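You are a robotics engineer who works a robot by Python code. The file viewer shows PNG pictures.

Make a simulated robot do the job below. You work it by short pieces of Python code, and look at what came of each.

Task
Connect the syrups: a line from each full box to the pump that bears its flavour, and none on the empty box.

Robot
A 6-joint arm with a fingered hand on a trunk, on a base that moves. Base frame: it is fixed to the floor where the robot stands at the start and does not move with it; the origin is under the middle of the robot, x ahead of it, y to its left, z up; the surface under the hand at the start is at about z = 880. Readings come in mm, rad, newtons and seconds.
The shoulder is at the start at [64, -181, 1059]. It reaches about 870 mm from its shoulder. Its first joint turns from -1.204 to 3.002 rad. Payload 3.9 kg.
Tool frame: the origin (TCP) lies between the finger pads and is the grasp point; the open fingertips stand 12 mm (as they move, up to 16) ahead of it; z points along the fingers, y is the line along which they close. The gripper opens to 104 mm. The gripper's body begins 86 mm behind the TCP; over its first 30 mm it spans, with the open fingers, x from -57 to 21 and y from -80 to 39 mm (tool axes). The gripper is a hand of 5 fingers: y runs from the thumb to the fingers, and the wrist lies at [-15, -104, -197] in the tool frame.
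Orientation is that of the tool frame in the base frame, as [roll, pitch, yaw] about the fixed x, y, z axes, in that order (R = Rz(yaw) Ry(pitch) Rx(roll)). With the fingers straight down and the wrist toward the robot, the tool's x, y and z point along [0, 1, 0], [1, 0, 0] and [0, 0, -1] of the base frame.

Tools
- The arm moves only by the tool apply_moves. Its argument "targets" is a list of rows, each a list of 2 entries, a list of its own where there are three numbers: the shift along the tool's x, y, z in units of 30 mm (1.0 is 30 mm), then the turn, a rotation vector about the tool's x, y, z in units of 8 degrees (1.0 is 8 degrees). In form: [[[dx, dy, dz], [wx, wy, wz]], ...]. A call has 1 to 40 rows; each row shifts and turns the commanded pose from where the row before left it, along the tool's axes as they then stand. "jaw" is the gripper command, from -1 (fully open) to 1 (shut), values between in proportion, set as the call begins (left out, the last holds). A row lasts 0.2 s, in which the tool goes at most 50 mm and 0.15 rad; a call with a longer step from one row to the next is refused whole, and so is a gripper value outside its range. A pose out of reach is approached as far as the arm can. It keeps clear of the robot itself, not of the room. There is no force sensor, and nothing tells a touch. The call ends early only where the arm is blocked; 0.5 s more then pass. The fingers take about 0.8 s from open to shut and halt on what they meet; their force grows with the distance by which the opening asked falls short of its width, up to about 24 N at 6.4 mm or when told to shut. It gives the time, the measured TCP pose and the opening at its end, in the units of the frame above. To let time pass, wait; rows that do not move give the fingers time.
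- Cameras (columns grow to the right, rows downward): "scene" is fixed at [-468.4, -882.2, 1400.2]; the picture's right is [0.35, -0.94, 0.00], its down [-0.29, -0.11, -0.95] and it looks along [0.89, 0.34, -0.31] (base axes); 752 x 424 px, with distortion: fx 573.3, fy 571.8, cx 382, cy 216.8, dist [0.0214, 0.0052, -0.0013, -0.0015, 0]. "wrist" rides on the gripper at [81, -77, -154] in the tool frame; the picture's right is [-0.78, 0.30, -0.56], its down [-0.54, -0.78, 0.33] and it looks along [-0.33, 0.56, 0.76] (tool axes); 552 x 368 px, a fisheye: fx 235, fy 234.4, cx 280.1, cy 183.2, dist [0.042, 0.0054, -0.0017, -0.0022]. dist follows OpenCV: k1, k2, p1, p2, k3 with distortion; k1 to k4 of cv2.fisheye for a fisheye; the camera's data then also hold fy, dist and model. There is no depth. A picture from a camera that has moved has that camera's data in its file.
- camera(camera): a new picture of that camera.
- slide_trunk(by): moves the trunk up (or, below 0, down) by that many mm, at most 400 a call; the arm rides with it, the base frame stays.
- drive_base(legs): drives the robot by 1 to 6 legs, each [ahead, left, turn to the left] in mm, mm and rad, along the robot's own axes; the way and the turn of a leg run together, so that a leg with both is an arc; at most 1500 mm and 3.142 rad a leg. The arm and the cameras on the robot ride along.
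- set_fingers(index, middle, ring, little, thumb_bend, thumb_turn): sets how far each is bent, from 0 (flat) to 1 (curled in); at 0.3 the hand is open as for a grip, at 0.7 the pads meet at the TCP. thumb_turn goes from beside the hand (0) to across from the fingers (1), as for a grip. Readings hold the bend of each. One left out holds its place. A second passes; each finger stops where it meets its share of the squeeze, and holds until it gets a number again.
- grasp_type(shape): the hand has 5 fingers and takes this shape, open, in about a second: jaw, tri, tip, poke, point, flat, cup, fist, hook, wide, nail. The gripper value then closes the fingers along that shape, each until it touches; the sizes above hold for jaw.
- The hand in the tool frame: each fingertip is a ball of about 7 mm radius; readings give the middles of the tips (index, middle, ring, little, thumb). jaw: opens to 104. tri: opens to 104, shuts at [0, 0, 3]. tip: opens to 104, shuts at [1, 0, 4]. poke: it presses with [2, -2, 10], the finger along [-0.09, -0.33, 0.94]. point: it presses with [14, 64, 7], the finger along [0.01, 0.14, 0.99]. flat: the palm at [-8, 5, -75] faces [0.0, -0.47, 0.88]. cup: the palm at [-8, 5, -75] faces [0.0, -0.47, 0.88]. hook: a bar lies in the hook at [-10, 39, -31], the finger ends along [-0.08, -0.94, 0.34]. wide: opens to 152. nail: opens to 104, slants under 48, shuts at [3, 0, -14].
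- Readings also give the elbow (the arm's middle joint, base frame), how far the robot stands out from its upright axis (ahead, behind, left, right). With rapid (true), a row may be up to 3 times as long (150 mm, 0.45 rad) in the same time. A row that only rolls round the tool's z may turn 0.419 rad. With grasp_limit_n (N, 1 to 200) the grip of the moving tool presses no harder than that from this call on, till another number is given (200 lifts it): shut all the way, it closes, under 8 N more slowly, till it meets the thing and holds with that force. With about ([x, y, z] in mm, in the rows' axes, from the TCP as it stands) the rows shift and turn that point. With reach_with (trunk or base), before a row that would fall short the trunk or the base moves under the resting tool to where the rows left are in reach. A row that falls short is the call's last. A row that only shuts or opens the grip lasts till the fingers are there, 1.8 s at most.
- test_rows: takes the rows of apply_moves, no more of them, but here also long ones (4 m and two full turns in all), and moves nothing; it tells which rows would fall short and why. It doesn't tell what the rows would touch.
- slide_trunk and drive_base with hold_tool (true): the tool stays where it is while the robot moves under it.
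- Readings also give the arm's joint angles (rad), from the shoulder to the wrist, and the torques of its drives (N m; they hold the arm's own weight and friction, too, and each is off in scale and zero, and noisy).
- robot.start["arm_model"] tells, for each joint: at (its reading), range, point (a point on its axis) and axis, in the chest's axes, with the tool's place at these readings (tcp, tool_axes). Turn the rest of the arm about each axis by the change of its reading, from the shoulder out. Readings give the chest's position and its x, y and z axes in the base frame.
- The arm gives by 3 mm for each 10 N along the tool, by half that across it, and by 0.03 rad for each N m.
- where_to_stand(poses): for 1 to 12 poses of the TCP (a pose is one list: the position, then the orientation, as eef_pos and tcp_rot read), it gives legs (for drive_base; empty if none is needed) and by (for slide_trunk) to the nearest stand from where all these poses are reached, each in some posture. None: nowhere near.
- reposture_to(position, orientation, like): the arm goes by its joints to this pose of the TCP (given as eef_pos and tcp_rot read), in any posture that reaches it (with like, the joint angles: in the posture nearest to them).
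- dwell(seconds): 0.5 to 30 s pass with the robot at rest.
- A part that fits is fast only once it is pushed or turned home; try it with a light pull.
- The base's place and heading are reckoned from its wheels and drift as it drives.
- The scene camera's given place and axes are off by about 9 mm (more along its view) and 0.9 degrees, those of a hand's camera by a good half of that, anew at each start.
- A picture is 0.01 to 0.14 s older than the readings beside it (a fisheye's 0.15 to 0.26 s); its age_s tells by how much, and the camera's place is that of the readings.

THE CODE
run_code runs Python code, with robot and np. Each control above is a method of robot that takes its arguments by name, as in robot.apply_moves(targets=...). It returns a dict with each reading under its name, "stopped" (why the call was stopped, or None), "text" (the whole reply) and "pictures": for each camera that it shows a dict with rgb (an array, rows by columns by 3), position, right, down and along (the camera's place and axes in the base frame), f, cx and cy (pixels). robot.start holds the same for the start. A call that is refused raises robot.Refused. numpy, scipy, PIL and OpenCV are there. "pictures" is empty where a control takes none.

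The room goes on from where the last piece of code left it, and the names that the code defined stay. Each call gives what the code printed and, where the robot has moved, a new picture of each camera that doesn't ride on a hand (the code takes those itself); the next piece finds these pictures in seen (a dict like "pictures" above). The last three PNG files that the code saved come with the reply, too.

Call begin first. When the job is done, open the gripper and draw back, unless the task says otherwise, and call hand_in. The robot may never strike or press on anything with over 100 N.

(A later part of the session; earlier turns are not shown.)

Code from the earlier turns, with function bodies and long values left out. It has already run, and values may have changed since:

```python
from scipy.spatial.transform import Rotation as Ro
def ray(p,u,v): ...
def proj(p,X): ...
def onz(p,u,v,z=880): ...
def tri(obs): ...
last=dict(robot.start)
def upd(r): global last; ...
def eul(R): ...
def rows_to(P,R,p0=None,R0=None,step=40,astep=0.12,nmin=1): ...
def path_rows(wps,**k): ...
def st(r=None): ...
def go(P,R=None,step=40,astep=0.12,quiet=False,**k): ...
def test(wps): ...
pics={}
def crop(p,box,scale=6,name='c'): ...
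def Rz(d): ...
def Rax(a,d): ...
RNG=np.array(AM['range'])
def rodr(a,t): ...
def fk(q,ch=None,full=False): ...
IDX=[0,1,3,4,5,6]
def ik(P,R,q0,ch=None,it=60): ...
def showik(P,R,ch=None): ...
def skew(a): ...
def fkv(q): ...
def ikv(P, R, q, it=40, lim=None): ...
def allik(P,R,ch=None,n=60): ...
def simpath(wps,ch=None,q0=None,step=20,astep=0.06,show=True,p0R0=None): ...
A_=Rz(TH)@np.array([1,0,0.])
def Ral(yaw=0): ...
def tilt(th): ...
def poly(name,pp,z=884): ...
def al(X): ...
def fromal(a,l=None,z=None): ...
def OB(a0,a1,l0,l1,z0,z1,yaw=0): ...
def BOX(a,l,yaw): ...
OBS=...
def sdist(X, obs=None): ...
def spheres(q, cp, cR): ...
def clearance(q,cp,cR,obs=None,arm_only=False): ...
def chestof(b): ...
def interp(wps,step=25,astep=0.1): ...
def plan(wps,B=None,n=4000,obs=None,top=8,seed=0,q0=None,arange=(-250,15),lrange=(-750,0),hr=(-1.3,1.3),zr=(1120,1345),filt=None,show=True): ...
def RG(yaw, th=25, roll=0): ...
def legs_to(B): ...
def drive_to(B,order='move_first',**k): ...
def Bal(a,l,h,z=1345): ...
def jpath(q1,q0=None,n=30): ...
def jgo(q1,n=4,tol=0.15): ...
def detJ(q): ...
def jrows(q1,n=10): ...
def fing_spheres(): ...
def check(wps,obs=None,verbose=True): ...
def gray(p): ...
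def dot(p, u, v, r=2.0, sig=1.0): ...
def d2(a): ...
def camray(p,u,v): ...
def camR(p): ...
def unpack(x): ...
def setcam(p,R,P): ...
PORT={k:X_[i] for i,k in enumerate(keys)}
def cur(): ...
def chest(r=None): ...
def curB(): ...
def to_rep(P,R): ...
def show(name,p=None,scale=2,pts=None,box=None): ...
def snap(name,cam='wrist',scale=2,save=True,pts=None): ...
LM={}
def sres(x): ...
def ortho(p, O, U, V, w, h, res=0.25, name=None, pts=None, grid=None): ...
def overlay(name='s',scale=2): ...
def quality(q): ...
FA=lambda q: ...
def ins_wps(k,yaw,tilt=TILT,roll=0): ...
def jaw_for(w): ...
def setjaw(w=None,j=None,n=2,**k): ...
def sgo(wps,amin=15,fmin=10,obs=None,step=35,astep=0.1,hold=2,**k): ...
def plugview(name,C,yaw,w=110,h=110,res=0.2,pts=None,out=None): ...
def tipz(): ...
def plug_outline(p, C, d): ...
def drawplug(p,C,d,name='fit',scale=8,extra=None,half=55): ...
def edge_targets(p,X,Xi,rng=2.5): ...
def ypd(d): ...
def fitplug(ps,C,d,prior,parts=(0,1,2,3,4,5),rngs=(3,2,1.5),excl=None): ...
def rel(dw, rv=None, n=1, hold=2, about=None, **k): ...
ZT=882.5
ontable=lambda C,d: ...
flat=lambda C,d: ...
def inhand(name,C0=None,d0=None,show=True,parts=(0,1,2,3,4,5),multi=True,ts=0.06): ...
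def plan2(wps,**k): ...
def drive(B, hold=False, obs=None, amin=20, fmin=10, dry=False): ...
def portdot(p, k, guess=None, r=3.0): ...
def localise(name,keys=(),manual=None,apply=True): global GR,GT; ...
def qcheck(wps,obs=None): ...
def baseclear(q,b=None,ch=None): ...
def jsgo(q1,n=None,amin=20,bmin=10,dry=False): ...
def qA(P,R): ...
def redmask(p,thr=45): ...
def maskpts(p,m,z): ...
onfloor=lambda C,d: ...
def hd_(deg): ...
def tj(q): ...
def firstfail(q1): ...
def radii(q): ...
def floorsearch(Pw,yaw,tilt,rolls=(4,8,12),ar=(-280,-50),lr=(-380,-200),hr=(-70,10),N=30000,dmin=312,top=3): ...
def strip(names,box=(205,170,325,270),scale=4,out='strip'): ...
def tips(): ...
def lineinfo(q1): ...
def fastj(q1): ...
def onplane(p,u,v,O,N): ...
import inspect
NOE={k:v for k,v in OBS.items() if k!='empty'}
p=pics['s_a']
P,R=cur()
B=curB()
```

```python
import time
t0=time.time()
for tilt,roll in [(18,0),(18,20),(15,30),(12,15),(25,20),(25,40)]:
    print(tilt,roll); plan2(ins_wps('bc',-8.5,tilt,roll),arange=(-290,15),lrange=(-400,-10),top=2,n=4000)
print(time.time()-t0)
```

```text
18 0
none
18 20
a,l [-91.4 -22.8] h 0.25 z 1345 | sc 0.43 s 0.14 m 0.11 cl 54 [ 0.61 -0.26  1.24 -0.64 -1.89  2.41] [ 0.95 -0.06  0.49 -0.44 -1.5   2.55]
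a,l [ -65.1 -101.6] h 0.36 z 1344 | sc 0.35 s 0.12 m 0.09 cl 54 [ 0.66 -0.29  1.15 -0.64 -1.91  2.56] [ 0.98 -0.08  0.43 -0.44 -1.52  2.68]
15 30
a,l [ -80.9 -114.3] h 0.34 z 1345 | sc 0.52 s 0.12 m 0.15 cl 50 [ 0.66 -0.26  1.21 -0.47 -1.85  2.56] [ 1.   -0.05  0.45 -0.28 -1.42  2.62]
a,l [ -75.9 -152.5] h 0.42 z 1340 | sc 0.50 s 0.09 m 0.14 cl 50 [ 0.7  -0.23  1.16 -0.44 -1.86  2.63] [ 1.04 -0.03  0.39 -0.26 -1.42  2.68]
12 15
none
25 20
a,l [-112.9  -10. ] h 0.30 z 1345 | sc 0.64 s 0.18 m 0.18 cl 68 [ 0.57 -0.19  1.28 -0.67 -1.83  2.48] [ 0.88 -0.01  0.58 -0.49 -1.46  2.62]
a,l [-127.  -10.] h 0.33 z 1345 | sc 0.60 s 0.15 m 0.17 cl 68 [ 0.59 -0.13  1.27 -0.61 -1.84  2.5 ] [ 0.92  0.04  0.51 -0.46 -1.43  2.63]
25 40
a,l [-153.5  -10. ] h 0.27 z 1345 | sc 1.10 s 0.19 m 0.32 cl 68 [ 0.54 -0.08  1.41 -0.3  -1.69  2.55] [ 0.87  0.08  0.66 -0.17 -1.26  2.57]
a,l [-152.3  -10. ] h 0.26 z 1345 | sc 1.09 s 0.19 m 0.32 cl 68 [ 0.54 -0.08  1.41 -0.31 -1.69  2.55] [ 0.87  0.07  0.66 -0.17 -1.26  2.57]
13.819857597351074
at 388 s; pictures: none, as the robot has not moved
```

```python
print(RNG)
def pick_wps(C,yaw,tilt=18,roll=0,h=80):
    R=RG(yaw,tilt,roll);P=fromal(C[0],C[1],895)
    return [(P+[0,0,h],R),(P,R),(P+[0,0,40],R)]
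for tilt,roll in [(20,45),(20,60),(25,50),(30,40)]:
    print(tilt,roll); plan2(ins_wps('bc',-8.5,tilt,roll),arange=(-290,15),lrange=(-400,-10),top=1,n=3000)
print('pick')
plan2(pick_wps((451,-201),122),arange=(-290,15),lrange=(-600,-10),top=2,n=3000)
print('both')
w=pick_wps((451,-201),122,20)+[(fromal(440,-50,950),RG(60,20,20))]+ins_wps('bc',-8.5,20,45)
plan2(w,arange=(-290,15),lrange=(-400,-10),top=2,n=6000);
```

```text
[[-1.2  3. ]
 [-0.4  2.6]
 [ 0.   0. ]
 [ 0.   2.5]
 [-2.9  2.9]
 [-2.   2. ]
 [-3.   3. ]]
20 45
a,l [-140.5  -63.5] h 0.31 z 1344 | sc 1.07 s 0.18 m 0.31 cl 56 [ 0.57 -0.09  1.4  -0.2  -1.69  2.57] [ 0.89  0.08  0.65 -0.06 -1.27  2.55]
20 60
a,l [-117.2  -10. ] h 0.27 z 1345 | sc 1.15 s 0.37 m 0.38 cl 51 [ 0.32  0.04  1.75  0.11 -1.62  2.62] [ 0.57  0.19  1.18  0.28 -1.3   2.51]
25 50
a,l [-151.3  -10. ] h 0.28 z 1345 | sc 1.31 s 0.28 m 0.37 cl 65 [ 0.45 -0.01  1.55 -0.11 -1.63  2.61] [ 0.73  0.14  0.89  0.03 -1.26  2.56]
30 40
a,l [-138.7  -26.3] h 0.33 z 1345 | sc 1.09 s 0.28 m 0.30 cl 79 [ 0.47 -0.09  1.48 -0.4  -1.67  2.65] [ 0.73  0.09  0.88 -0.23 -1.32  2.69]
pick
a,l [-100.5 -563.1] h 0.74 z 1326 | sc 1.17 s 0.46 m 0.60 cl 46 [ 0.43  0.23  1.59  0.15 -1.32  0.61] [ 0.4   0.21  1.51  0.13 -1.2   0.61]
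a,l [-101.3 -600. ] h 0.78 z 1284 | sc 1.17 s 0.46 m 0.60 cl 46 [ 0.55  0.23  1.57  0.13 -1.4   0.64] [ 0.5   0.22  1.51  0.12 -1.29  0.64]
both
a,l [-142.  -10.] h 0.14 z 1319 | sc 0.78 s 0.18 m 0.22 cl 45 [-0.05  1.15  1.72  1.47 -0.91  0.06] [ 0.94 -0.01  0.65 -0.08 -1.3   2.44]
a,l [-124.  -107.7] h 0.29 z 1345 | sc 0.66 s 0.12 m 0.19 cl 45 [-0.34  1.23  1.91  1.19 -0.64  0.48] [ 0.98 -0.02  0.47 -0.14 -1.18  2.62]
at 388 s; pictures: none, as the robot has not moved
```

```python
w=pick_wps((451,-201),122,22)+[(fromal(440,-50,950),RG(60,22,20))]+ins_wps('bc',-8.5,24,45)
for a_ in (-170,-150,-130):
  for h_ in (0.1,0.18,0.26):
    plan(w,B=Bal(a_,-15,h_,1335),n=40,filt=FA,top=1)
print(curB(), al(cur()[0]))
```

```text
none at step 38 of 39 [586.7  91.6 927.3]
a,l [-170.  -15.] h 0.18 z 1335 | sc 0.12 s 0.02 m 0.08 cl 44 [ 0.06  1.06  1.55  1.47 -0.99 -0.05] [ 1.16  0.02  0.12 -0.13 -0.96  2.55]
none at step 0 of 39 [ 451. -201.  975.]
a,l [-150.  -15.] h 0.10 z 1335 | sc 0.42 s 0.07 m 0.16 cl 44 [ 0.15  0.92  1.6   1.34 -1.12 -0.04] [ 1.06 -0.07  0.33 -0.17 -1.07  2.54]
a,l [-150.  -15.] h 0.18 z 1335 | sc 0.85 s 0.18 m 0.24 cl 44 [-0.08  1.16  1.65  1.54 -0.87  0.  ] [ 0.91  0.01  0.62 -0.13 -1.21  2.53]
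none at step 0 of 39 [ 451. -201.  975.]
a,l [-130.  -15.] h 0.10 z 1335 | sc 0.48 s 0.20 m 0.12 cl 44 [ 0.04  1.    1.69  1.38 -1.03  0.02] [ 0.89 -0.09  0.65 -0.18 -1.23  2.52]
none at step 0 of 39 [ 451. -201.  975.]
none at step 0 of 39 [ 451. -201.  975.]
[-248.   -85.2    0.3 1346.3] [ 514.9  -30.1 1302.1]
at 388 s; pictures: none, as the robot has not moved
```

```python
for yw in (122,112):
  w=pick_wps((451,-201),yw,22,h=60)+[(fromal(440,-50,950),RG(60,22,20))]+ins_wps('bc',-8.5,24,45)
  plan2(w,arange=(-200,-80),lrange=(-200,-10),hr=(0,0.5),zr=(1250,1345),top=3,n=2500)
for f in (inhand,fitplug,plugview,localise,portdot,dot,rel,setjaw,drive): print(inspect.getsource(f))
```

```text
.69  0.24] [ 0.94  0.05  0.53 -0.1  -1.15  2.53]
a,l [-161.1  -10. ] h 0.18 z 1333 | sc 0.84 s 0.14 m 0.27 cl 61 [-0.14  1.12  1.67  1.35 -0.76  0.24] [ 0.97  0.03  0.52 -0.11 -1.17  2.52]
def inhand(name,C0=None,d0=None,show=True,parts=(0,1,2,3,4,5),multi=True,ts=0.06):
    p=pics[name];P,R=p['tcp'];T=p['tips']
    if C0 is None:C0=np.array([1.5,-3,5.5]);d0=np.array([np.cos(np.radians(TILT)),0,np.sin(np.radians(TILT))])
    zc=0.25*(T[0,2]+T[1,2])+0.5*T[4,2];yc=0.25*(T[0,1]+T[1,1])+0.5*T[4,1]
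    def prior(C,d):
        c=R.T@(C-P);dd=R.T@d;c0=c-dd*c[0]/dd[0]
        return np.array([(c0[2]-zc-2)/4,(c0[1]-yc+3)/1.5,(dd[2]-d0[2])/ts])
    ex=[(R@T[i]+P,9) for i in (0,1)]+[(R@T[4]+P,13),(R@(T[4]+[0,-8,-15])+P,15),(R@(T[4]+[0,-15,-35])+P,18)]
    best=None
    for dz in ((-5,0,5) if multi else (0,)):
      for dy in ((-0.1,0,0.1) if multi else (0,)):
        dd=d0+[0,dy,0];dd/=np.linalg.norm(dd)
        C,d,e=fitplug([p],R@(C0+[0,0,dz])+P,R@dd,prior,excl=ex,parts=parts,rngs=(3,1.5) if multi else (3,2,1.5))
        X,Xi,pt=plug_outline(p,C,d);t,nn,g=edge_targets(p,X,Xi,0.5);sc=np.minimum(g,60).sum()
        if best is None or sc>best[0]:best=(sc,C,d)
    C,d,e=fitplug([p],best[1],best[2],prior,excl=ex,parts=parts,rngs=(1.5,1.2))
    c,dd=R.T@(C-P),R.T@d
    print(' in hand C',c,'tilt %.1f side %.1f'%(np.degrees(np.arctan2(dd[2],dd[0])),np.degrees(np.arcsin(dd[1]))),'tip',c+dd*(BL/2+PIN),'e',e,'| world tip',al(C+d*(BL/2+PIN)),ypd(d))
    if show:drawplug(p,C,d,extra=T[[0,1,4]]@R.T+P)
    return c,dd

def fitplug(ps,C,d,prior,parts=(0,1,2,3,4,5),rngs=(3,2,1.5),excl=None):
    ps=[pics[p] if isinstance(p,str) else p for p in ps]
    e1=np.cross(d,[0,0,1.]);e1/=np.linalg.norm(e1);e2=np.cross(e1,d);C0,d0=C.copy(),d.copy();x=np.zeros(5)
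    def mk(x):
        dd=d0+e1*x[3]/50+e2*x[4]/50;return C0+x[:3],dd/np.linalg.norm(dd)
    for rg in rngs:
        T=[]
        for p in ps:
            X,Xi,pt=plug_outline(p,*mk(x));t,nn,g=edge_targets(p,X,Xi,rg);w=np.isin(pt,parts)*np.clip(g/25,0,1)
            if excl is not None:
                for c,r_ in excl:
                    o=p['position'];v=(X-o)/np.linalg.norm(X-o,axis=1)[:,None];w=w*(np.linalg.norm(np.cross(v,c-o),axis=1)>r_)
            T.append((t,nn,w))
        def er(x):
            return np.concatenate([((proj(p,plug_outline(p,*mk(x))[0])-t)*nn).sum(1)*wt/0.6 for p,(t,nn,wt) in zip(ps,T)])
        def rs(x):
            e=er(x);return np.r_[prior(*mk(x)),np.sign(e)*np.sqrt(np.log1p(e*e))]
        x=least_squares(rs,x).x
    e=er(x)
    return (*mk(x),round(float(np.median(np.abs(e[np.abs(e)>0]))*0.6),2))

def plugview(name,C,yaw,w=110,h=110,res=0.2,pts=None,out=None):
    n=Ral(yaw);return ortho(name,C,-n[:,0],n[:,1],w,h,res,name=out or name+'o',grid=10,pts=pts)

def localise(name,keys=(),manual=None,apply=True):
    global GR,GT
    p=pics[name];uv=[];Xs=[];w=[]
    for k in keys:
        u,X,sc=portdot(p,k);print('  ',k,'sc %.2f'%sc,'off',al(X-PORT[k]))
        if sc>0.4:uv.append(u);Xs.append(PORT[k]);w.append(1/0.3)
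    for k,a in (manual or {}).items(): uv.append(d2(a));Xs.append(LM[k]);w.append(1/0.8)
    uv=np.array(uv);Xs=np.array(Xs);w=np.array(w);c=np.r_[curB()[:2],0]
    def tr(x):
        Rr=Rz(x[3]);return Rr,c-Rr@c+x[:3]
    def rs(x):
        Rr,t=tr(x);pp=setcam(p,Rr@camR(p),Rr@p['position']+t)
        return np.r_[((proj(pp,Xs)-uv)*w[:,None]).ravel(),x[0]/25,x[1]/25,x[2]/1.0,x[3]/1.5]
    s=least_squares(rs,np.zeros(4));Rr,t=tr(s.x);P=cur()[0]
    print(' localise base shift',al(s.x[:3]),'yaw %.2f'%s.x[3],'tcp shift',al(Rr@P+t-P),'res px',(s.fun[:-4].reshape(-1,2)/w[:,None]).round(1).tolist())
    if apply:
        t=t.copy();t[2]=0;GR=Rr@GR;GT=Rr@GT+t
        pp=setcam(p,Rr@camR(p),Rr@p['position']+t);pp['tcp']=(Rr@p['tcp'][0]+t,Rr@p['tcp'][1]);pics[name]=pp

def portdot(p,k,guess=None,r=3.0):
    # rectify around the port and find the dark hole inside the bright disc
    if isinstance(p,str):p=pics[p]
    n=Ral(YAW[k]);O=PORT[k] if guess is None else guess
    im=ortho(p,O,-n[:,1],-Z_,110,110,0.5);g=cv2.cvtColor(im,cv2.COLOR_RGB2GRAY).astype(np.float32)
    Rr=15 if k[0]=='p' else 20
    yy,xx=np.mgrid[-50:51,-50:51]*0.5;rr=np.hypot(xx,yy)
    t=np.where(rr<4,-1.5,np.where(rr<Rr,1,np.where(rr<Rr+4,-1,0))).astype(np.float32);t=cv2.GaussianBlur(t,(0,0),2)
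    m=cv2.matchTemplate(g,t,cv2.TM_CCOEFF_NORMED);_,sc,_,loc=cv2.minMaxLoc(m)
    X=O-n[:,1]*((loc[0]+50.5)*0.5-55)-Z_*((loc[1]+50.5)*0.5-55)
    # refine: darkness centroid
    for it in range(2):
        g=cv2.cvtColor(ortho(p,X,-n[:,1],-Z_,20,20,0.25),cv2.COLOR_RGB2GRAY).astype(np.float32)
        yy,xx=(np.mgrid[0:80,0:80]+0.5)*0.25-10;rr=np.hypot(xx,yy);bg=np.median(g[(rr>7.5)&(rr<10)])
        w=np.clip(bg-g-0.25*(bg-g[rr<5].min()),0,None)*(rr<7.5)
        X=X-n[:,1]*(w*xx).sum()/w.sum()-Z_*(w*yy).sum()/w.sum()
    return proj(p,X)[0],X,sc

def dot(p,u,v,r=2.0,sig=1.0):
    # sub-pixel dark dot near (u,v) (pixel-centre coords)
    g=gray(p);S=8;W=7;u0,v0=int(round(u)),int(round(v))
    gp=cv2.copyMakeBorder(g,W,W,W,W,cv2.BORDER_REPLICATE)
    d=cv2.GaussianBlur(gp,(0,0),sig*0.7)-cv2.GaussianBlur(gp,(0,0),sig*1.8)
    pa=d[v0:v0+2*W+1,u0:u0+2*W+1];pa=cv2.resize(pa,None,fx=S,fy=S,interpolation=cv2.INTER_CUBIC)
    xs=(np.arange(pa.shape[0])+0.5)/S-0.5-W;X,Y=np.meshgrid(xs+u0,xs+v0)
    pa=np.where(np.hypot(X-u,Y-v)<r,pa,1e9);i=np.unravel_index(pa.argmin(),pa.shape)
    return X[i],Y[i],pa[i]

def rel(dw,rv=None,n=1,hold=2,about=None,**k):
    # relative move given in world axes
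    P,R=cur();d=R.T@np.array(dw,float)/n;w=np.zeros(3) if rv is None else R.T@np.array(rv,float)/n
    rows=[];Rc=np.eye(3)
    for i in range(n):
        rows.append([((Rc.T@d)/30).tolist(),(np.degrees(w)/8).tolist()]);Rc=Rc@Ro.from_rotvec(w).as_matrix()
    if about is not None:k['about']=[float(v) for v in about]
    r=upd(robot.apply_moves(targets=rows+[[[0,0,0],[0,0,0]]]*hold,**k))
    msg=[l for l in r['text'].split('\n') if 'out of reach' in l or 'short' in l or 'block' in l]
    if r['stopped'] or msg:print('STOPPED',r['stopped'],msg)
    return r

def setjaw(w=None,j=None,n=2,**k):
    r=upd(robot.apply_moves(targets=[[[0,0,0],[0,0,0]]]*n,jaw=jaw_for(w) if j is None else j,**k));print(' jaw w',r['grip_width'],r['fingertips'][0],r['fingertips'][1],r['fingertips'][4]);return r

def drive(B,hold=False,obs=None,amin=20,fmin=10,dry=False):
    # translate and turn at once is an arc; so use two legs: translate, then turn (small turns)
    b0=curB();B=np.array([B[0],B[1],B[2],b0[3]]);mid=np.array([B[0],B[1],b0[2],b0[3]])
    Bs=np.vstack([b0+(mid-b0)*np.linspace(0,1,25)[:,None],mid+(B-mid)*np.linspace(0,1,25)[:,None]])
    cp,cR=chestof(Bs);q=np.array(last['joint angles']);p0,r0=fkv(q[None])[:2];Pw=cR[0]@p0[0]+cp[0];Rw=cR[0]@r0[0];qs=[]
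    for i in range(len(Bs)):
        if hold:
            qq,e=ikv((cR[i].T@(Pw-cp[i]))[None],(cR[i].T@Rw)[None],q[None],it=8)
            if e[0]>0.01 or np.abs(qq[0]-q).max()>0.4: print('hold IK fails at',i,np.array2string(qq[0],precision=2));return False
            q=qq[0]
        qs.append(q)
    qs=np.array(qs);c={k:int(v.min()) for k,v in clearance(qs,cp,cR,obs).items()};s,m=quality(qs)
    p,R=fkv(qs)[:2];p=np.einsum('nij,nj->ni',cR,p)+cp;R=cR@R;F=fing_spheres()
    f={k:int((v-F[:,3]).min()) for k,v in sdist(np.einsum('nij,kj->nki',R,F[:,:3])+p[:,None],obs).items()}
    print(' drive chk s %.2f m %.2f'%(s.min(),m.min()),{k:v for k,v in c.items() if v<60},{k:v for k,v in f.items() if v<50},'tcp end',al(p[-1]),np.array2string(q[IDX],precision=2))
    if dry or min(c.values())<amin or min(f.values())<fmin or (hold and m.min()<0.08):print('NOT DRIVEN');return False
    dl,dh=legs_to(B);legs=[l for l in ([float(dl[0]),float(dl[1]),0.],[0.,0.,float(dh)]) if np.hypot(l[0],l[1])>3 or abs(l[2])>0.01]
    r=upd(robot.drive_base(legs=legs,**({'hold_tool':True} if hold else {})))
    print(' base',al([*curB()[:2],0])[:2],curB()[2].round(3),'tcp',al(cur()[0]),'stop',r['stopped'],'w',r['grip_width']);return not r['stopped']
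at 388 s; pictures: none, as the robot has not moved
```

```python
for yw in (122,112):
  w=pick_wps((451,-201),yw,22,h=60)+[(fromal(440,-50,950),RG(60,22,20))]+ins_wps('bc',-8.5,24,45)
  plan2(w,arange=(-200,-80),lrange=(-200,-10),hr=(0,0.5),zr=(1250,1345),top=3,n=2500)
```

```text
a,l [-163.9  -10. ] h 0.24 z 1336 | sc 0.92 s 0.16 m 0.33 cl 44 [-0.18  1.23  1.57  1.68 -0.75 -0.09] [ 0.91  0.09  0.63 -0.08 -1.21  2.52]
a,l [-163.  -10.] h 0.21 z 1321 | sc 0.91 s 0.17 m 0.30 cl 44 [-0.1   1.19  1.59  1.61 -0.83 -0.05] [ 0.93  0.06  0.64 -0.09 -1.25  2.51]
a,l [-168.  -10.] h 0.24 z 1326 | sc 0.91 s 0.15 m 0.31 cl 44 [-0.17  1.25  1.57  1.69 -0.76 -0.08] [ 0.92  0.09  0.63 -0.07 -1.23  2.52]
a,l [-154.5  -10. ] h 0.20 z 1345 | sc 0.95 s 0.16 m 0.28 cl 61 [-0.21  1.14  1.68  1.36 -0.7   0.25] [ 0.92  0.03  0.58 -0.11 -1.18  2.53]
a,l [-160.6  -10. ] h 0.21 z 1345 | sc 0.86 s 0.14 m 0.30 cl 61 [-0.21  1.16  1.66  1.38 -0.69  0.24] [ 0.94  0.05  0.53 -0.1  -1.15  2.53]
a,l [-161.1  -10. ] h 0.18 z 1333 | sc 0.84 s 0.14 m 0.27 cl 61 [-0.14  1.12  1.67  1.35 -0.76  0.24] [ 0.97  0.03  0.52 -0.11 -1.17  2.52]
at 388 s; pictures: none, as the robot has not moved
```

```python
P,R=cur()
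ok=sgo([(fromal(430,-60,1290),RG(90,10,0)),(fromal(400,-150,1150),RG(90,18,0))])
if ok:
    drive(Bal(-155,-14,0.2))
    st()
    snap('w_a','wrist')
```

```text
IK FAIL at [ 430.  -60. 1290.] [ 1.09  0.02  0.    1.57 -0.22 -2.01  0.46]
 chk ok False s 0.29 m 0.03 arm {} fing {} [ 1.12  0.02  1.49 -0.24 -1.98  0.45]
NOT MOVED
at 388 s; pictures: none, as the robot has not moved
```

```python
ok=sgo([(fromal(490,-50,1270),RG(90,10,0)),(fromal(450,-150,1130),RG(90,18,0))])
if ok:
    drive(Bal(-155,-14,0.2))
    st()
    snap('w_a','wrist')
```

```text
chk ok True s 0.29 m 0.18 arm {} fing {} [ 0.55  0.43  1.84  0.29 -1.69  0.74]
 at [ 450.9 -149.  1129.7] err [ 0.9  1.  -0.3] rot err deg [-0.   0.3 -0.1] w 96.4
 drive chk s 0.33 m 0.32 {} {} tcp end [ 500.1  -41.3 1135.4] [ 0.56  0.43  1.84  0.29 -1.69  0.74]
 base [-155.3   -7.1] 0.198 tcp [ 503.   -41.  1129.7] stop None w 96.4
t 395.5 pos [458.7, -209.5, 1129.7] rot [-3.136, -0.314, 1.159] w 96.4 stop None 
  q [0.559, 0.429, 0.0, 1.838, 0.297, -1.691, 0.745] tau [13.02, 4.01, -0.2, 6.43, -0.75, 0.39, -0.04] elbow [98.1, -235.3, 1106.6]
at 396 s; pictures: scene, w_a.png
```

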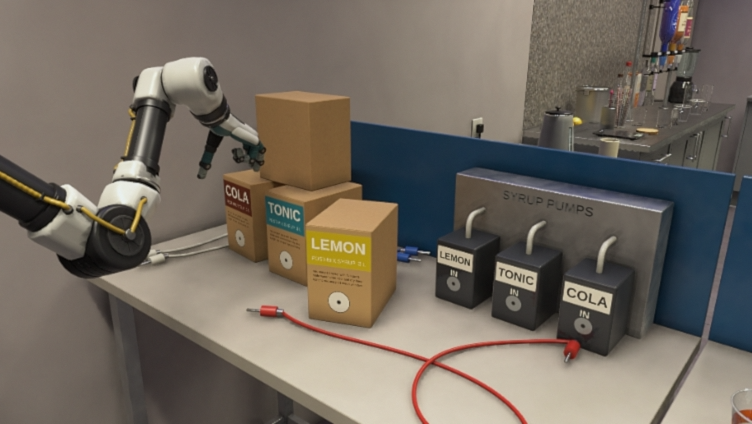

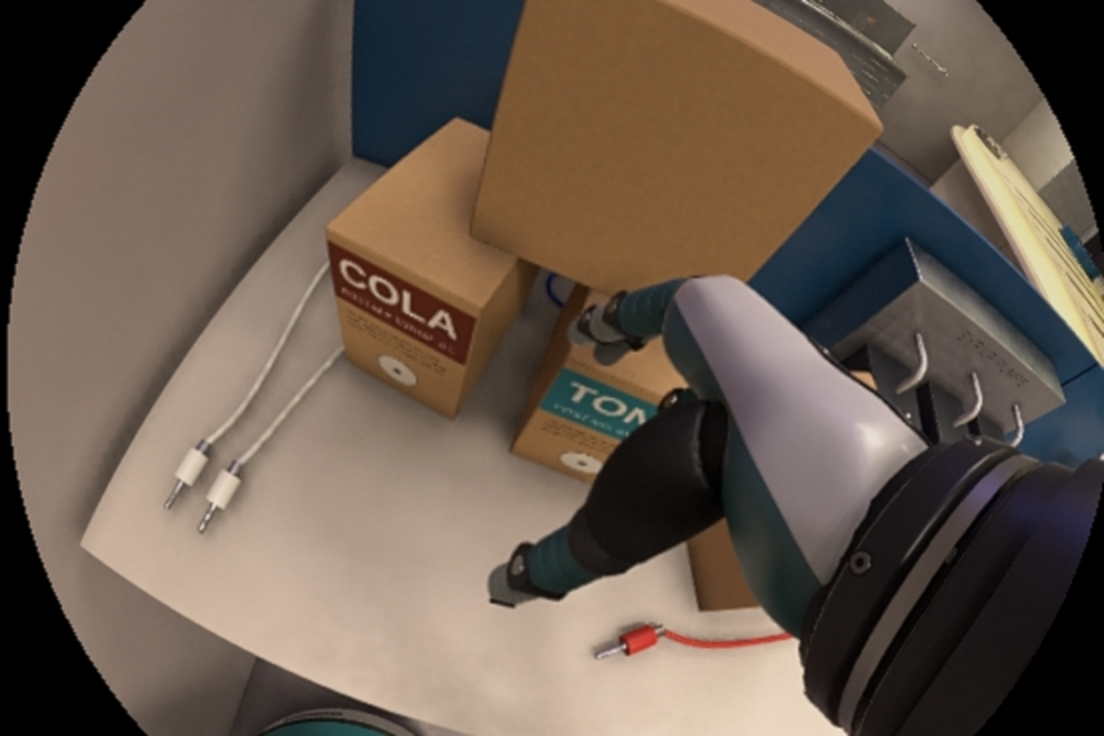

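```python
print({k:al(v).round().tolist() for k,v in LM.items() if k[0] in 'CTL'})
p=pics['w_a']
for k in ('Ctfl','Ctfr','Ctbl','Tbfl','Lbfl','Ttfl'):
    if k in LM: print(k,(proj(p,LM[k])[0]*2+0.5).round())
for k in ('bc','bt'):
    u,X,sc=portdot(p,k);print(k,u*2+0.5,al(X-PORT[k]),sc)
```

```text
{'Ltfl': [490.0, -265.0, 1070.0], 'Ltfr': [541.0, -377.0, 1069.0], 'Ltbl': [648.0, -196.0, 1073.0], 'Ltbr': [699.0, -308.0, 1072.0], 'Lbfl': [493.0, -265.0, 885.0], 'Lbfr': [542.0, -376.0, 883.0], 'Ttfl': [585.0, -36.0, 1073.0], 'Ttfr': [584.0, -158.0, 1071.0], 'Ttbl': [760.0, -36.0, 1073.0], 'Ttbr': [756.0, -159.0, 1074.0], 'Tbfl': [586.0, -34.0, 885.0], 'Tbfr': [585.0, -157.0, 888.0], 'Ctfl': [607.0, 147.0, 1072.0], 'Ctfr': [593.0, 32.0, 1072.0], 'Ctbl': [783.0, 125.0, 1072.0], 'Ctbr': [764.0, 3.0, 1072.0]}
Ctfl [315. 229.]
Ctfr [461. 304.]
Ctbl [449. 116.]
Tbfl [503. 449.]
Lbfl [697. 606.]
Ttfl [561. 353.]
bc [396.7 370.8] [-1.3 -8.5  5.8] 0.8554093241691589
bt [581.5 463.2] [-0.  -7.8 -3.6] 0.6700875759124756
at 396 s; pictures: none, as the robot has not moved
```

```python
localise('w_a',['bt'],manual={'Ctfl':(326,228),'Ctfr':(477,311),'Ctbl':(457,118),'Tbfl':(511,451),'Lbfl':(700,611)})
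p=pics['w_a']
u,X,sc=portdot(p,'bc');print(al(X),sc)
print(al(onz(p,*d2((456,416)),ZT)),al(onz(p,*d2((348,358)),ZT)))
setjaw(30,grasp_limit_n=10)
n=Ral(-8.5)[:,0]
Rins=RG(-8.5,24,45)
ok=sgo([(fromal(450,-20,1060),RG(60,22,15)),(PORT['bc']-n*160+[0,0,40],Rins)])
if ok: snap('r1',save=True)
```

```text
bt sc 0.67 off [-0.  -7.8 -3.6]
 localise base shift [ 0.1 -2.2  0.2] yaw 0.75 tcp shift [0.5 6.3 0.2] res px [[0.3, -0.0], [-0.1, 1.2], [-2.3, -1.5], [1.5, 0.5], [-0.3, 0.7], [0.7, -0.4]]
[601.6  89.8 928. ] 0.843097984790802
[602.1  27.4 882.5] [615.1 152.3 882.5]
 jaw w 28.1 [8.2, 21.7, 4.3] [-8.4, 21.8, 3.9] [-0.2, -23.5, 3.8]
 chk ok True s 0.33 m 0.17 arm {} fing {} [ 0.47 -0.18  1.49 -0.32 -1.64  2.52]
 at [442.8 112.6 967.1] err [-0.4 -0.5 -0.2] rot err deg [-0.3 -0.3  0.1] w 27.8
at 404 s; pictures: scene, r1.png
```

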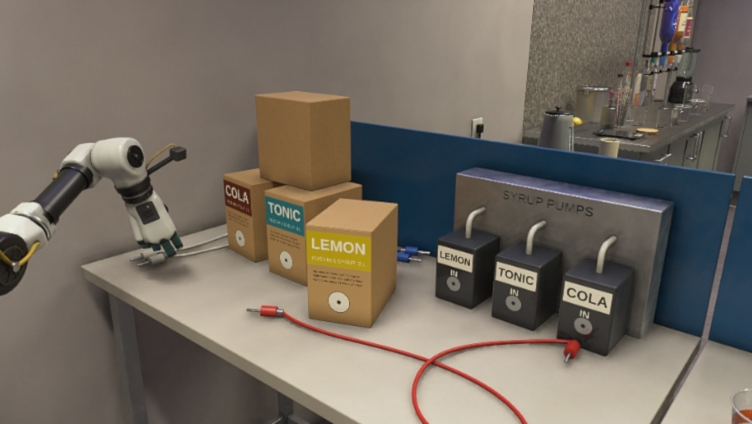

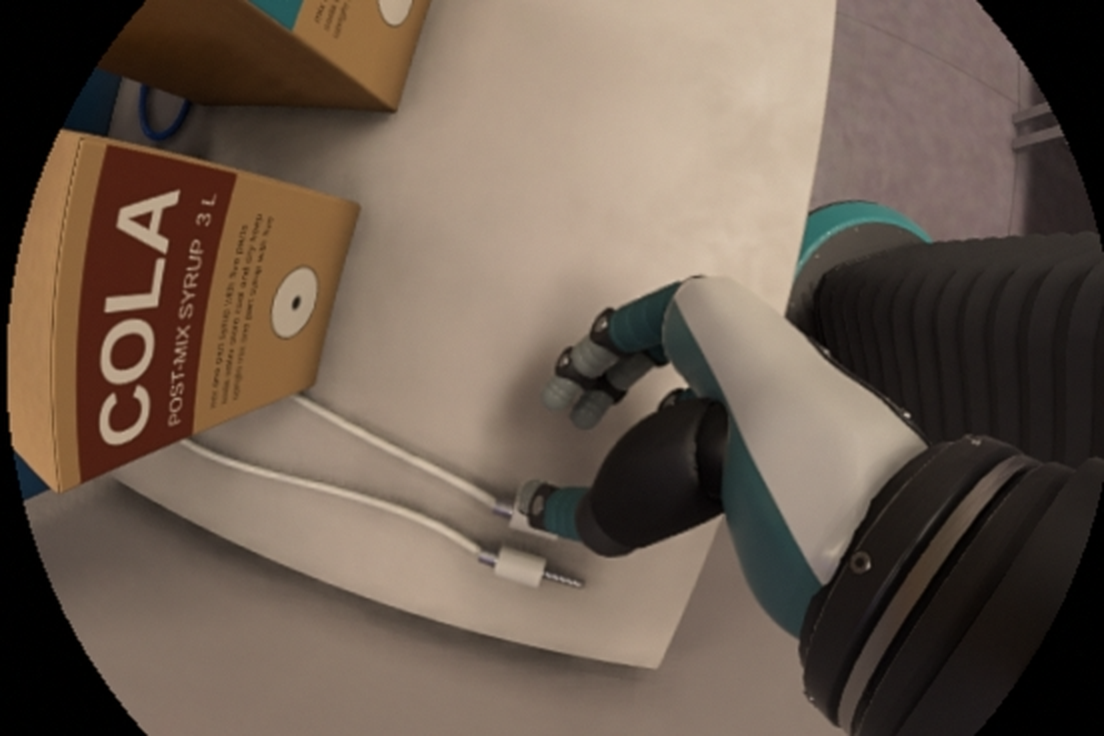

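```python
names=['r1']
for i,(dd,dz) in enumerate([(110,0),(80,0),(60,0),(45,0)]):
    if sgo([(PORT['bc']-n*dd+[0,0,dz],Rins)],fmin=5):
        snap('r%d'%(i+2),save=(i in (2,)));names.append('r%d'%(i+2))
        if i==2: snap('s_a','scene')
for nm in names:
    u,X,sc=portdot(pics[nm],'bc');print(nm,u*2+0.5,al(X-PORT['bc']),round(sc,2),al(pics[nm]['position']))
```

```text
chk ok True s 0.42 m 0.23 arm {'table': 29} fing {'table': 14} [ 0.55 -0.07  1.23 -0.21 -1.47  2.56]
 at [491.3 105.4 925. ] err [-1.4 -0.2 -2.3] rot err deg [0.1 0.2 0. ] w 27.8
 chk ok True s 0.37 m 0.33 arm {'table': 29, 'cola': 54} fing {'table': 12} [ 0.64 -0.03  1.09 -0.16 -1.42  2.55]
 at [524.  101.3 930.5] err [1.6 0.1 3.2] rot err deg [0.1 0.2 0.1] w 27.8
 chk ok True s 0.32 m 0.37 arm {'table': 29, 'cola': 38} fing {'table': 14} [ 0.7  -0.01  0.99 -0.15 -1.37  2.55]
 at [541.8  99.1 926.5] err [-0.3  0.8 -0.8] rot err deg [-0.  -0.1 -0.4] w 27.8
 chk ok True s 0.29 m 0.39 arm {'table': 29, 'cola': 26, 'tonic': 55} fing {'table': 14, 'cola': 29} [ 0.75  0.01  0.89 -0.13 -1.33  2.54]
 at [555.7  96.3 927.8] err [-1.3  0.2  0.5] rot err deg [-0.1  0.   0.2] w 27.8
r1 [295.8 302.5] [-0.5 -3.3  1.3] 0.93 [ 439.7   44.3 1151.4]
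r2 [326.3 345.7] [-0.3 -1.9  5.7] 0.91 [ 491.8   36.7 1113. ]
r3 [389.3 366.1] [-0.3 -2.2  5.6] 0.91 [ 522.6   33.5 1116.3]
r4 [424.3 387.6] [-0.1 -0.8  2.7] 0.89 [ 539.4   31.9 1111.3]
r5 [456.3 401.7] [-0.4 -2.5  6.4] 0.83 [ 555.3   28.  1112.5]
at 408 s; pictures: scene, r4.png, s_a.png
```

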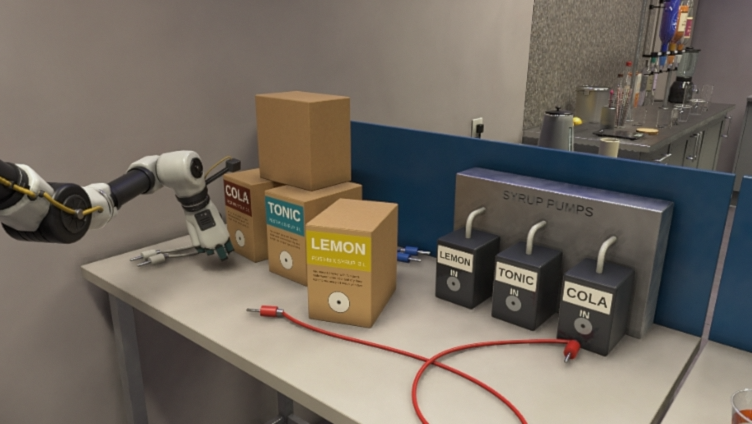

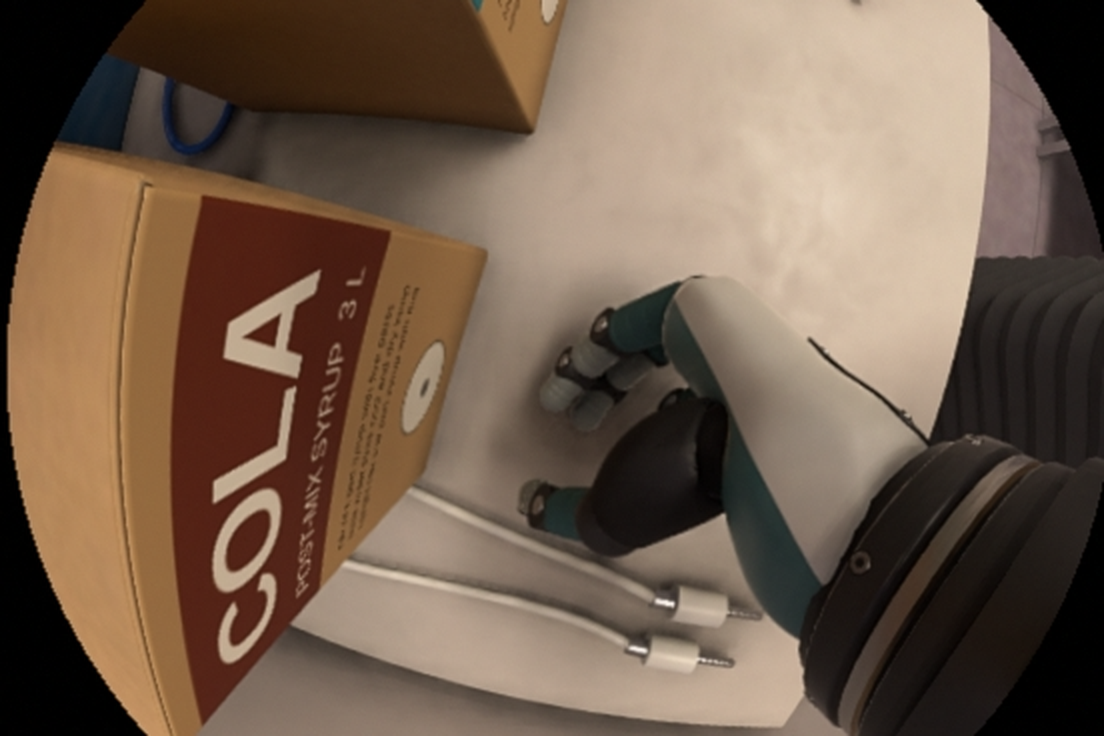

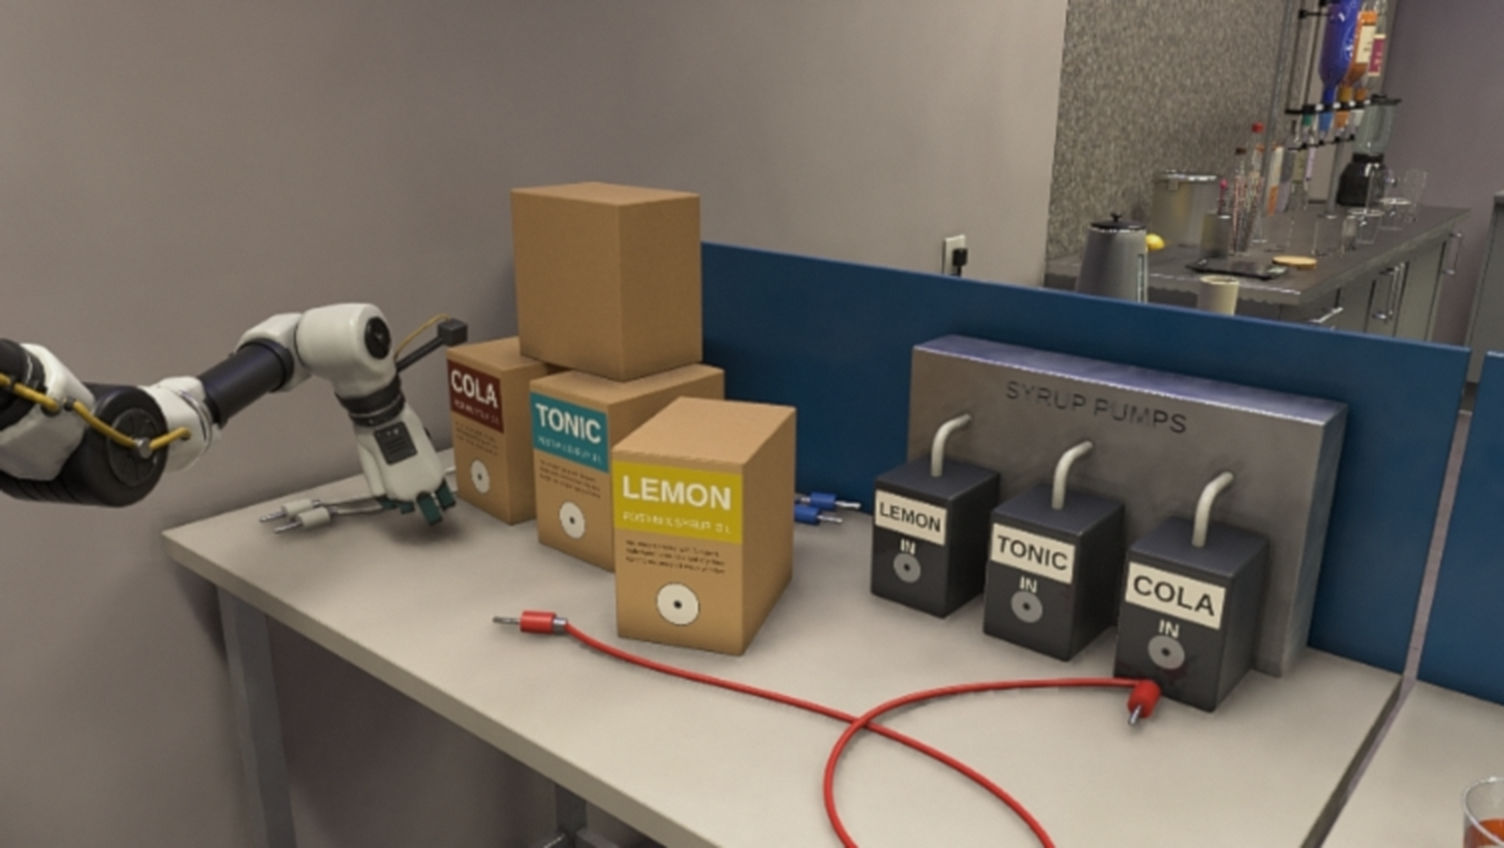

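```python
print(tri([(pics[nm],*portdot(pics[nm],'bc')[0]) for nm in names])); X=tri([(pics[nm],*portdot(pics[nm],'bc')[0]) for nm in names])[0];print(al(X))
TILT=20
ok=sgo([(PORT['bc']-n*130+[0,0,30],Rins),(fromal(440,-50,990),RG(60,22,20)),(fromal(440,-205,960),RG(115,20,0))],fmin=5)
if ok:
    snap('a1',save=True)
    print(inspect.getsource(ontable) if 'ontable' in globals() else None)
```

```text
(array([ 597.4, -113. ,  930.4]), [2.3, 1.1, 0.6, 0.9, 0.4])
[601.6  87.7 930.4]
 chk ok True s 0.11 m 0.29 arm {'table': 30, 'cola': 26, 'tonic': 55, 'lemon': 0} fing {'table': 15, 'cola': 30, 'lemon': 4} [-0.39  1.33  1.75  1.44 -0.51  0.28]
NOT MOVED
at 408 s; pictures: none, as the robot has not moved
```

```python
p=pics['w_a']
print(al(onz(p,*d2((640,639)),892.5)),al(onz(p,*d2((596,657)),888)))
p=pics['s_a']
print(al(onz(p,*d2((538,622)),892.5)),al(onz(p,*d2((494,621)),888)))
def posecl(P,R,obs=None):
    q=qA(P,R)
    F=fing_spheres();X=(F[:,:3]@R.T+P)[None];f={k:int((v-F[:,3]).min()) for k,v in sdist(X,obs).items()}
    if q is None: return 'noIK',{k:v for k,v in f.items() if v<40}
    cp,cR=chest();c={k:int(v.min()) for k,v in clearance(q[None],cp[None],cR[None],obs).items()};s,m=quality(q[None])
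    return 's %.2f m %.2f'%(s[0],m[0]),{k:v for k,v in c.items() if v<40},{k:v for k,v in f.items() if v<40},np.array2string(q[IDX],precision=2)
for yw in (120,105,90):
  for tilt,roll in ((20,0),(20,-20),(10,-20)):
    print(yw,tilt,roll,*posecl(fromal(452,-203,896),RG(yw,tilt,roll)))
```

```text
[ 451.1 -201.4  892.5] [ 425.8 -165.4  888. ]
[ 450.1 -200.1  892.5] [ 429.3 -160.1  888. ]
120 20 0 s 0.24 m 1.04 {'table': 30, 'lemon': -11} {'table': -2, 'lemon': 1, 'apron': 31} [-0.06  0.96  1.47  1.4  -0.84 -0.14]
120 20 -20 s 0.14 m 0.82 {'table': 33, 'lemon': -3} {'table': -7, 'lemon': 1, 'apron': 26} [-0.26  1.05  1.47  2.04 -0.42 -0.74]
120 10 -20 s 0.10 m 0.80 {'table': 39, 'lemon': 7} {'table': -7, 'lemon': 11, 'apron': 26} [-0.36  0.99  1.65  1.24 -0.26 -0.12]
105 20 0 s 0.23 m 0.90 {'table': 30, 'lemon': -7} {'table': -2, 'lemon': 0, 'apron': 31} [-0.2   0.95  1.61  1.06 -0.68  0.36]
105 20 -20 s 0.10 m 0.77 {'table': 33, 'lemon': 0} {'table': -7, 'lemon': 13, 'apron': 26} [-0.38  0.9   1.64  0.83 -0.18  0.43]
105 10 -20 s 0.15 m 0.78 {'table': 39, 'lemon': 10} {'table': -7, 'lemon': 21, 'apron': 26} [-0.37  0.81  1.65  0.26 -0.29  0.8 ]
90 20 0 s 0.26 m 0.83 {'table': 30, 'lemon': -7} {'table': -2, 'lemon': 11, 'apron': 31} [-0.25  0.88  1.69  0.65 -0.69  0.86]
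90 20 -20 s 0.12 m 0.77 {'table': 33, 'lemon': 8} {'table': -7, 'lemon': 29, 'apron': 26} [-0.38  0.76  1.59 -0.12 -0.26  1.36]
90 10 -20 s 0.22 m 0.82 {'table': 39, 'lemon': 16} {'table': -7, 'lemon': 34, 'apron': 26} [-0.34  0.69  1.66 -0.18 -0.49  1.23]
at 408 s; pictures: none, as the robot has not moved
```

```python
for yw in (120,110,100):
  for tilt,roll in ((0,0),(0,-10),(-10,0),(-10,-10),(-20,-5)):
    print(yw,tilt,roll,*posecl(fromal(450,-200,896),RG(yw,tilt,roll)))
```

```text
120 0 0 s 0.29 m 0.82 {'lemon': 20} {'table': 0, 'lemon': 25, 'apron': 33} [-0.14  0.85  1.69  0.76 -0.87  0.14]
120 0 -10 s 0.24 m 0.80 {'lemon': 22} {'table': -3, 'lemon': 24, 'apron': 30} [-0.28  0.88  1.72  0.68 -0.57  0.24]
120 -10 0 s 0.33 m 0.78 {'lemon': 35} {'table': -1, 'lemon': 38, 'apron': 32} [-0.13  0.74  1.73  0.47 -0.94  0.16]
120 -10 -10 s 0.29 m 0.76 {'lemon': 34} {'table': -3, 'lemon': 37, 'apron': 30} [-0.26  0.77  1.75  0.35 -0.66  0.31]
120 -20 -5 s 0.36 m 0.76 {} {'table': -1, 'apron': 32} [-0.18  0.64  1.76  0.15 -0.87  0.21]
110 0 0 s 0.31 m 0.80 {'lemon': 20} {'table': 0, 'lemon': 23, 'apron': 33} [-0.14  0.79  1.71  0.56 -0.91  0.37]
110 0 -10 s 0.28 m 0.78 {'lemon': 21} {'table': -3, 'lemon': 25, 'apron': 30} [-0.27  0.8   1.74  0.4  -0.65  0.52]
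110 -10 0 s 0.35 m 0.78 {'lemon': 32} {'table': -1, 'lemon': 35, 'apron': 32} [-0.1   0.67  1.73  0.31 -1.02  0.33]
110 -10 -10 s 0.34 m 0.76 {'lemon': 33} {'table': -3, 'lemon': 37, 'apron': 30} [-0.23  0.68  1.75  0.14 -0.78  0.5 ]
110 -20 -5 s 0.39 m 0.78 {} {'table': -1, 'apron': 32} [-0.12  0.55  1.73 -0.01 -0.98  0.34]
100 0 0 s 0.33 m 0.79 {'lemon': 17} {'table': 0, 'lemon': 21, 'apron': 33} [-0.12  0.73  1.72  0.39 -0.99  0.57]
100 0 -10 s 0.33 m 0.77 {'lemon': 20} {'table': -3, 'lemon': 28, 'apron': 30} [-0.24  0.72  1.74  0.19 -0.76  0.72]
100 -10 0 s 0.37 m 0.80 {'lemon': 28} {'table': -1, 'lemon': 33, 'apron': 32} [-0.06  0.6   1.71  0.16 -1.12  0.48]
100 -10 -10 s 0.38 m 0.78 {'lemon': 32} {'table': -3, 'lemon': 38, 'apron': 30} [-0.17  0.59  1.74 -0.02 -0.91  0.64]
100 -20 -5 s 0.41 m 0.73 {} {'table': -1, 'apron': 32} [-0.06  0.48  1.69 -0.15 -1.09  0.46]
at 408 s; pictures: none, as the robot has not moved
```

```python
setjaw(36)
Rp=RG(120,-3,0)
ok=sgo([(PORT['bc']-n*130+[0,0,30],Rins),(fromal(440,-50,990),RG(60,10,15)),(fromal(446,-195,945),Rp)],fmin=5)
if ok:
    snap('a1',save=True)
    C,d,e=fitplug(['a1'],fromal(450.5,-200.8,892.5),Ral(122)[:,0],ontable)
    print(al(C),ypd(d),e); drawplug(pics['a1'],C,d)
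```

```text
jaw w 37.5 [7.6, 27.2, 4.4] [-8.7, 25.7, 4.1] [0.3, -26.3, 3.4]
 chk ok True s 0.21 m 0.22 arm {'table': 29, 'cola': 26, 'tonic': 55, 'lemon': 33} fing {'table': 12, 'cola': 30, 'lemon': 35} [-0.2   0.97  1.85  0.7  -0.92  0.32]
 at [ 446.  -196.   942.5] err [ 0.  -1.  -2.5] rot err deg [ 0.2  0.1 -0. ] w 37.4
[ 449.3 -200.7  892.4] (123.1, 0.1) 0.27
at 417 s; pictures: scene, a1.png, fit.png
```

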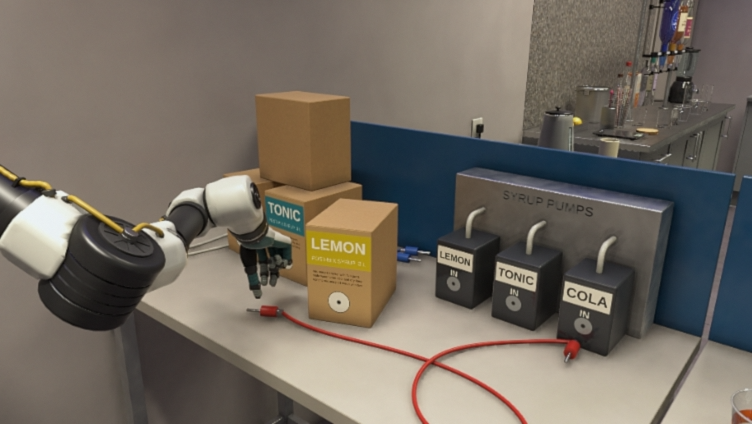

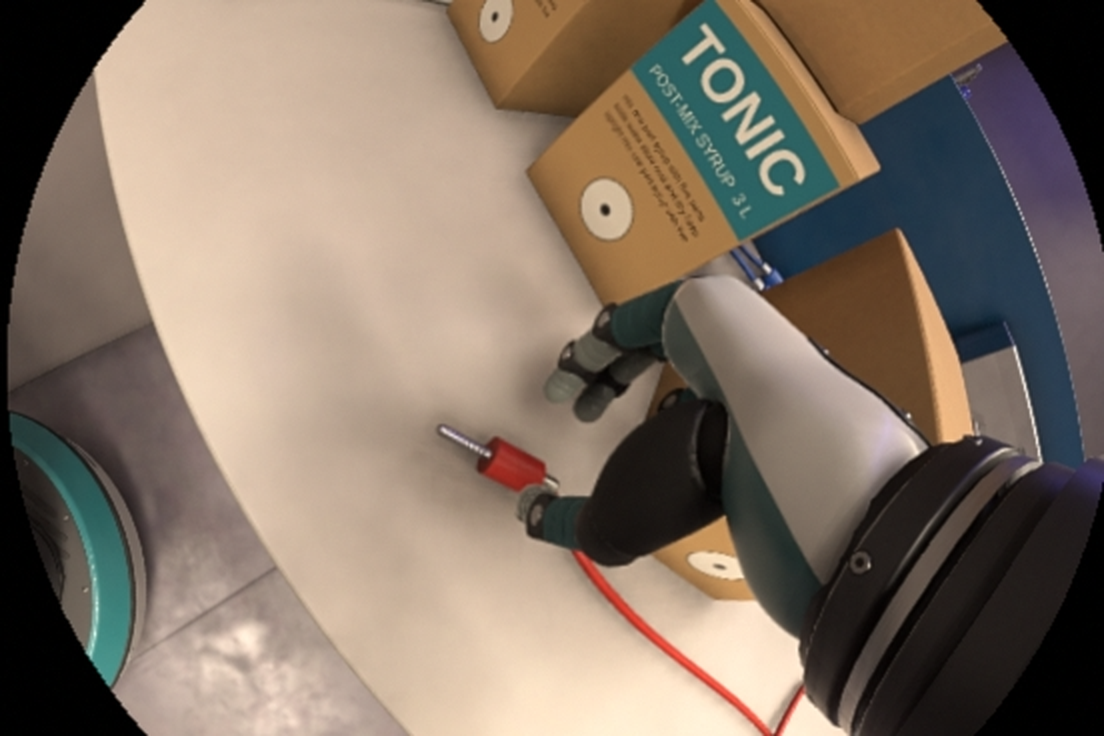

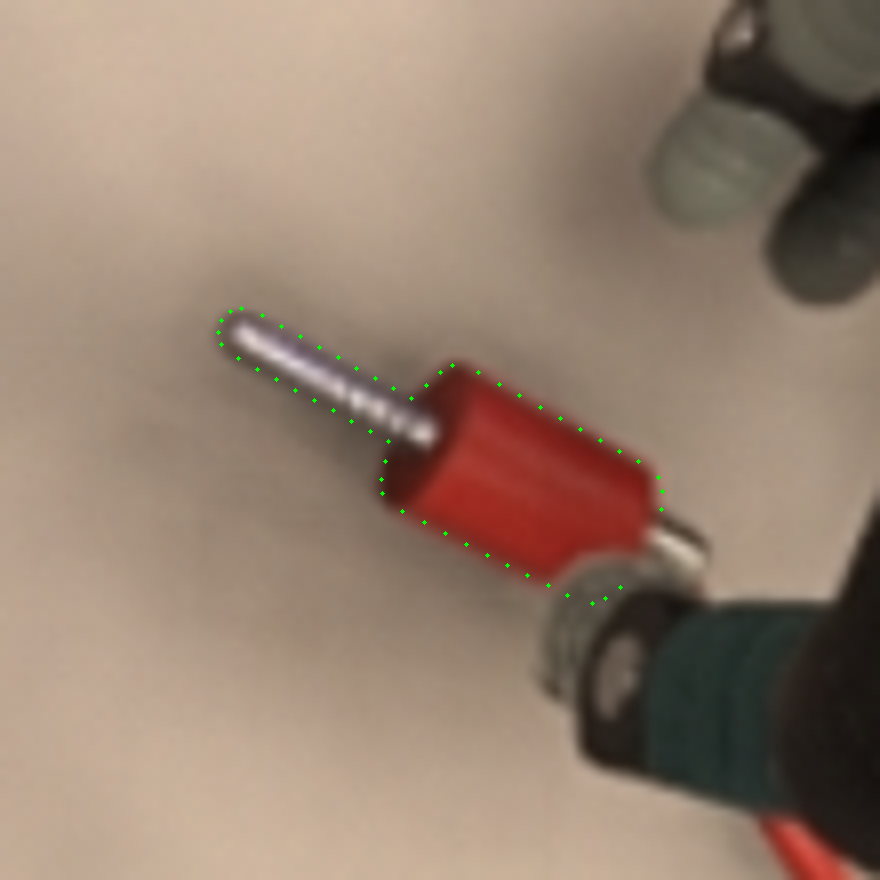

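```python
def tq(n=3):
    T=[]
    for i in range(n):
        r=upd(robot.apply_moves(targets=[[[0,0,0],[0,0,0]]]));T.append(r['joint torques'])
    return np.mean(T,0)
def jac(q=None):
    q=np.array(last['joint angles'] if q is None else q,float);P0,R0=fk(q);J=np.zeros((6,7))
    for i in IDX:
        qq=q.copy();qq[i]+=1e-4;P1,R1=fk(qq);J[:3,i]=(P1-P0)/1e-4/1000;J[3:,i]=Ro.from_matrix(R1@R0.T).as_rotvec()/1e-4
    return J
TSD=np.array([0.6,0.4,1,0.5,0.06,0.05,0.03])
def force(dt):
    # external force on the TCP (table frame) from a change in drive torques
    J=jac()[:3].T;w=1/TSD;F=np.linalg.lstsq((J*w[:,None])[IDX],(-dt*w)[IDX],rcond=None)[0];return al(F)
def descend(C,d,tilt,back,roll=0,yoff=-2,above=4,obs=None,amin=12):
    yaw=ypd(d)[0];R=RG(yaw,tilt,roll);n=Ral(yaw)
    T=np.array(last['fingertips'],float)[[0,1,4]];low=((T@R.T)[:,2]-7).min()
    P=C-n[:,0]*back+n[:,1]*yoff;P[2]=ZT-low+above
    Pc,Rc=cur()
    return sgo([(np.r_[P[:2],max(P[2]+22,min(Pc[2],P[2]+35))],R),(P,R)],fmin=-3,amin=amin,step=12,obs=obs)
def touchdown(maxd=8,step=1.0,thr=2.5,back=1.0):
    t0=tq(3);tot=0
    while tot<maxd:
        rel([0,0,-step],hold=1);tot+=step;F=force(tq(2)-t0);print('  down',tot,'F',F.round(1),'z',round(cur()[0][2],1))
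        if F[2]>thr:
            rel([0,0,back]);return True
    return False
if descend(C,d,-3,-1):
    tipz(); touchdown(); snap('a2')
```

```text
 chk ok True s 0.22 m 0.66 arm {'table': 46, 'lemon': 28} fing {'table': 1, 'lemon': 31, 'apron': 35} [-0.13  0.83  1.72  0.71 -0.9   0.1 ]
 at [ 452.  -196.5  898.7] err [1.6 2.3 0.4] rot err deg [-0.1 -0.2 -0.1] w 37.4
  down 1.0 F [-0.5 -0.2  1. ] z 897.4
  down 2.0 F [-0.8 -0.3  1.3] z 896.8
  down 3.0 F [-0.8 -0.3  1.3] z 896.4
  down 4.0 F [ 0.4 -0.  -0.5] z 894.2
  down 5.0 F [-0.5 -0.2  0.8] z 895.5
  down 6.0 F [-0.6 -0.3  1.2] z 893.7
  down 7.0 F [-0.2 -0.4  2. ] z 892.2
  down 8.0 F [-1.7 -0.   5. ] z 892.0
at 429 s; pictures: scene, a2.png
```

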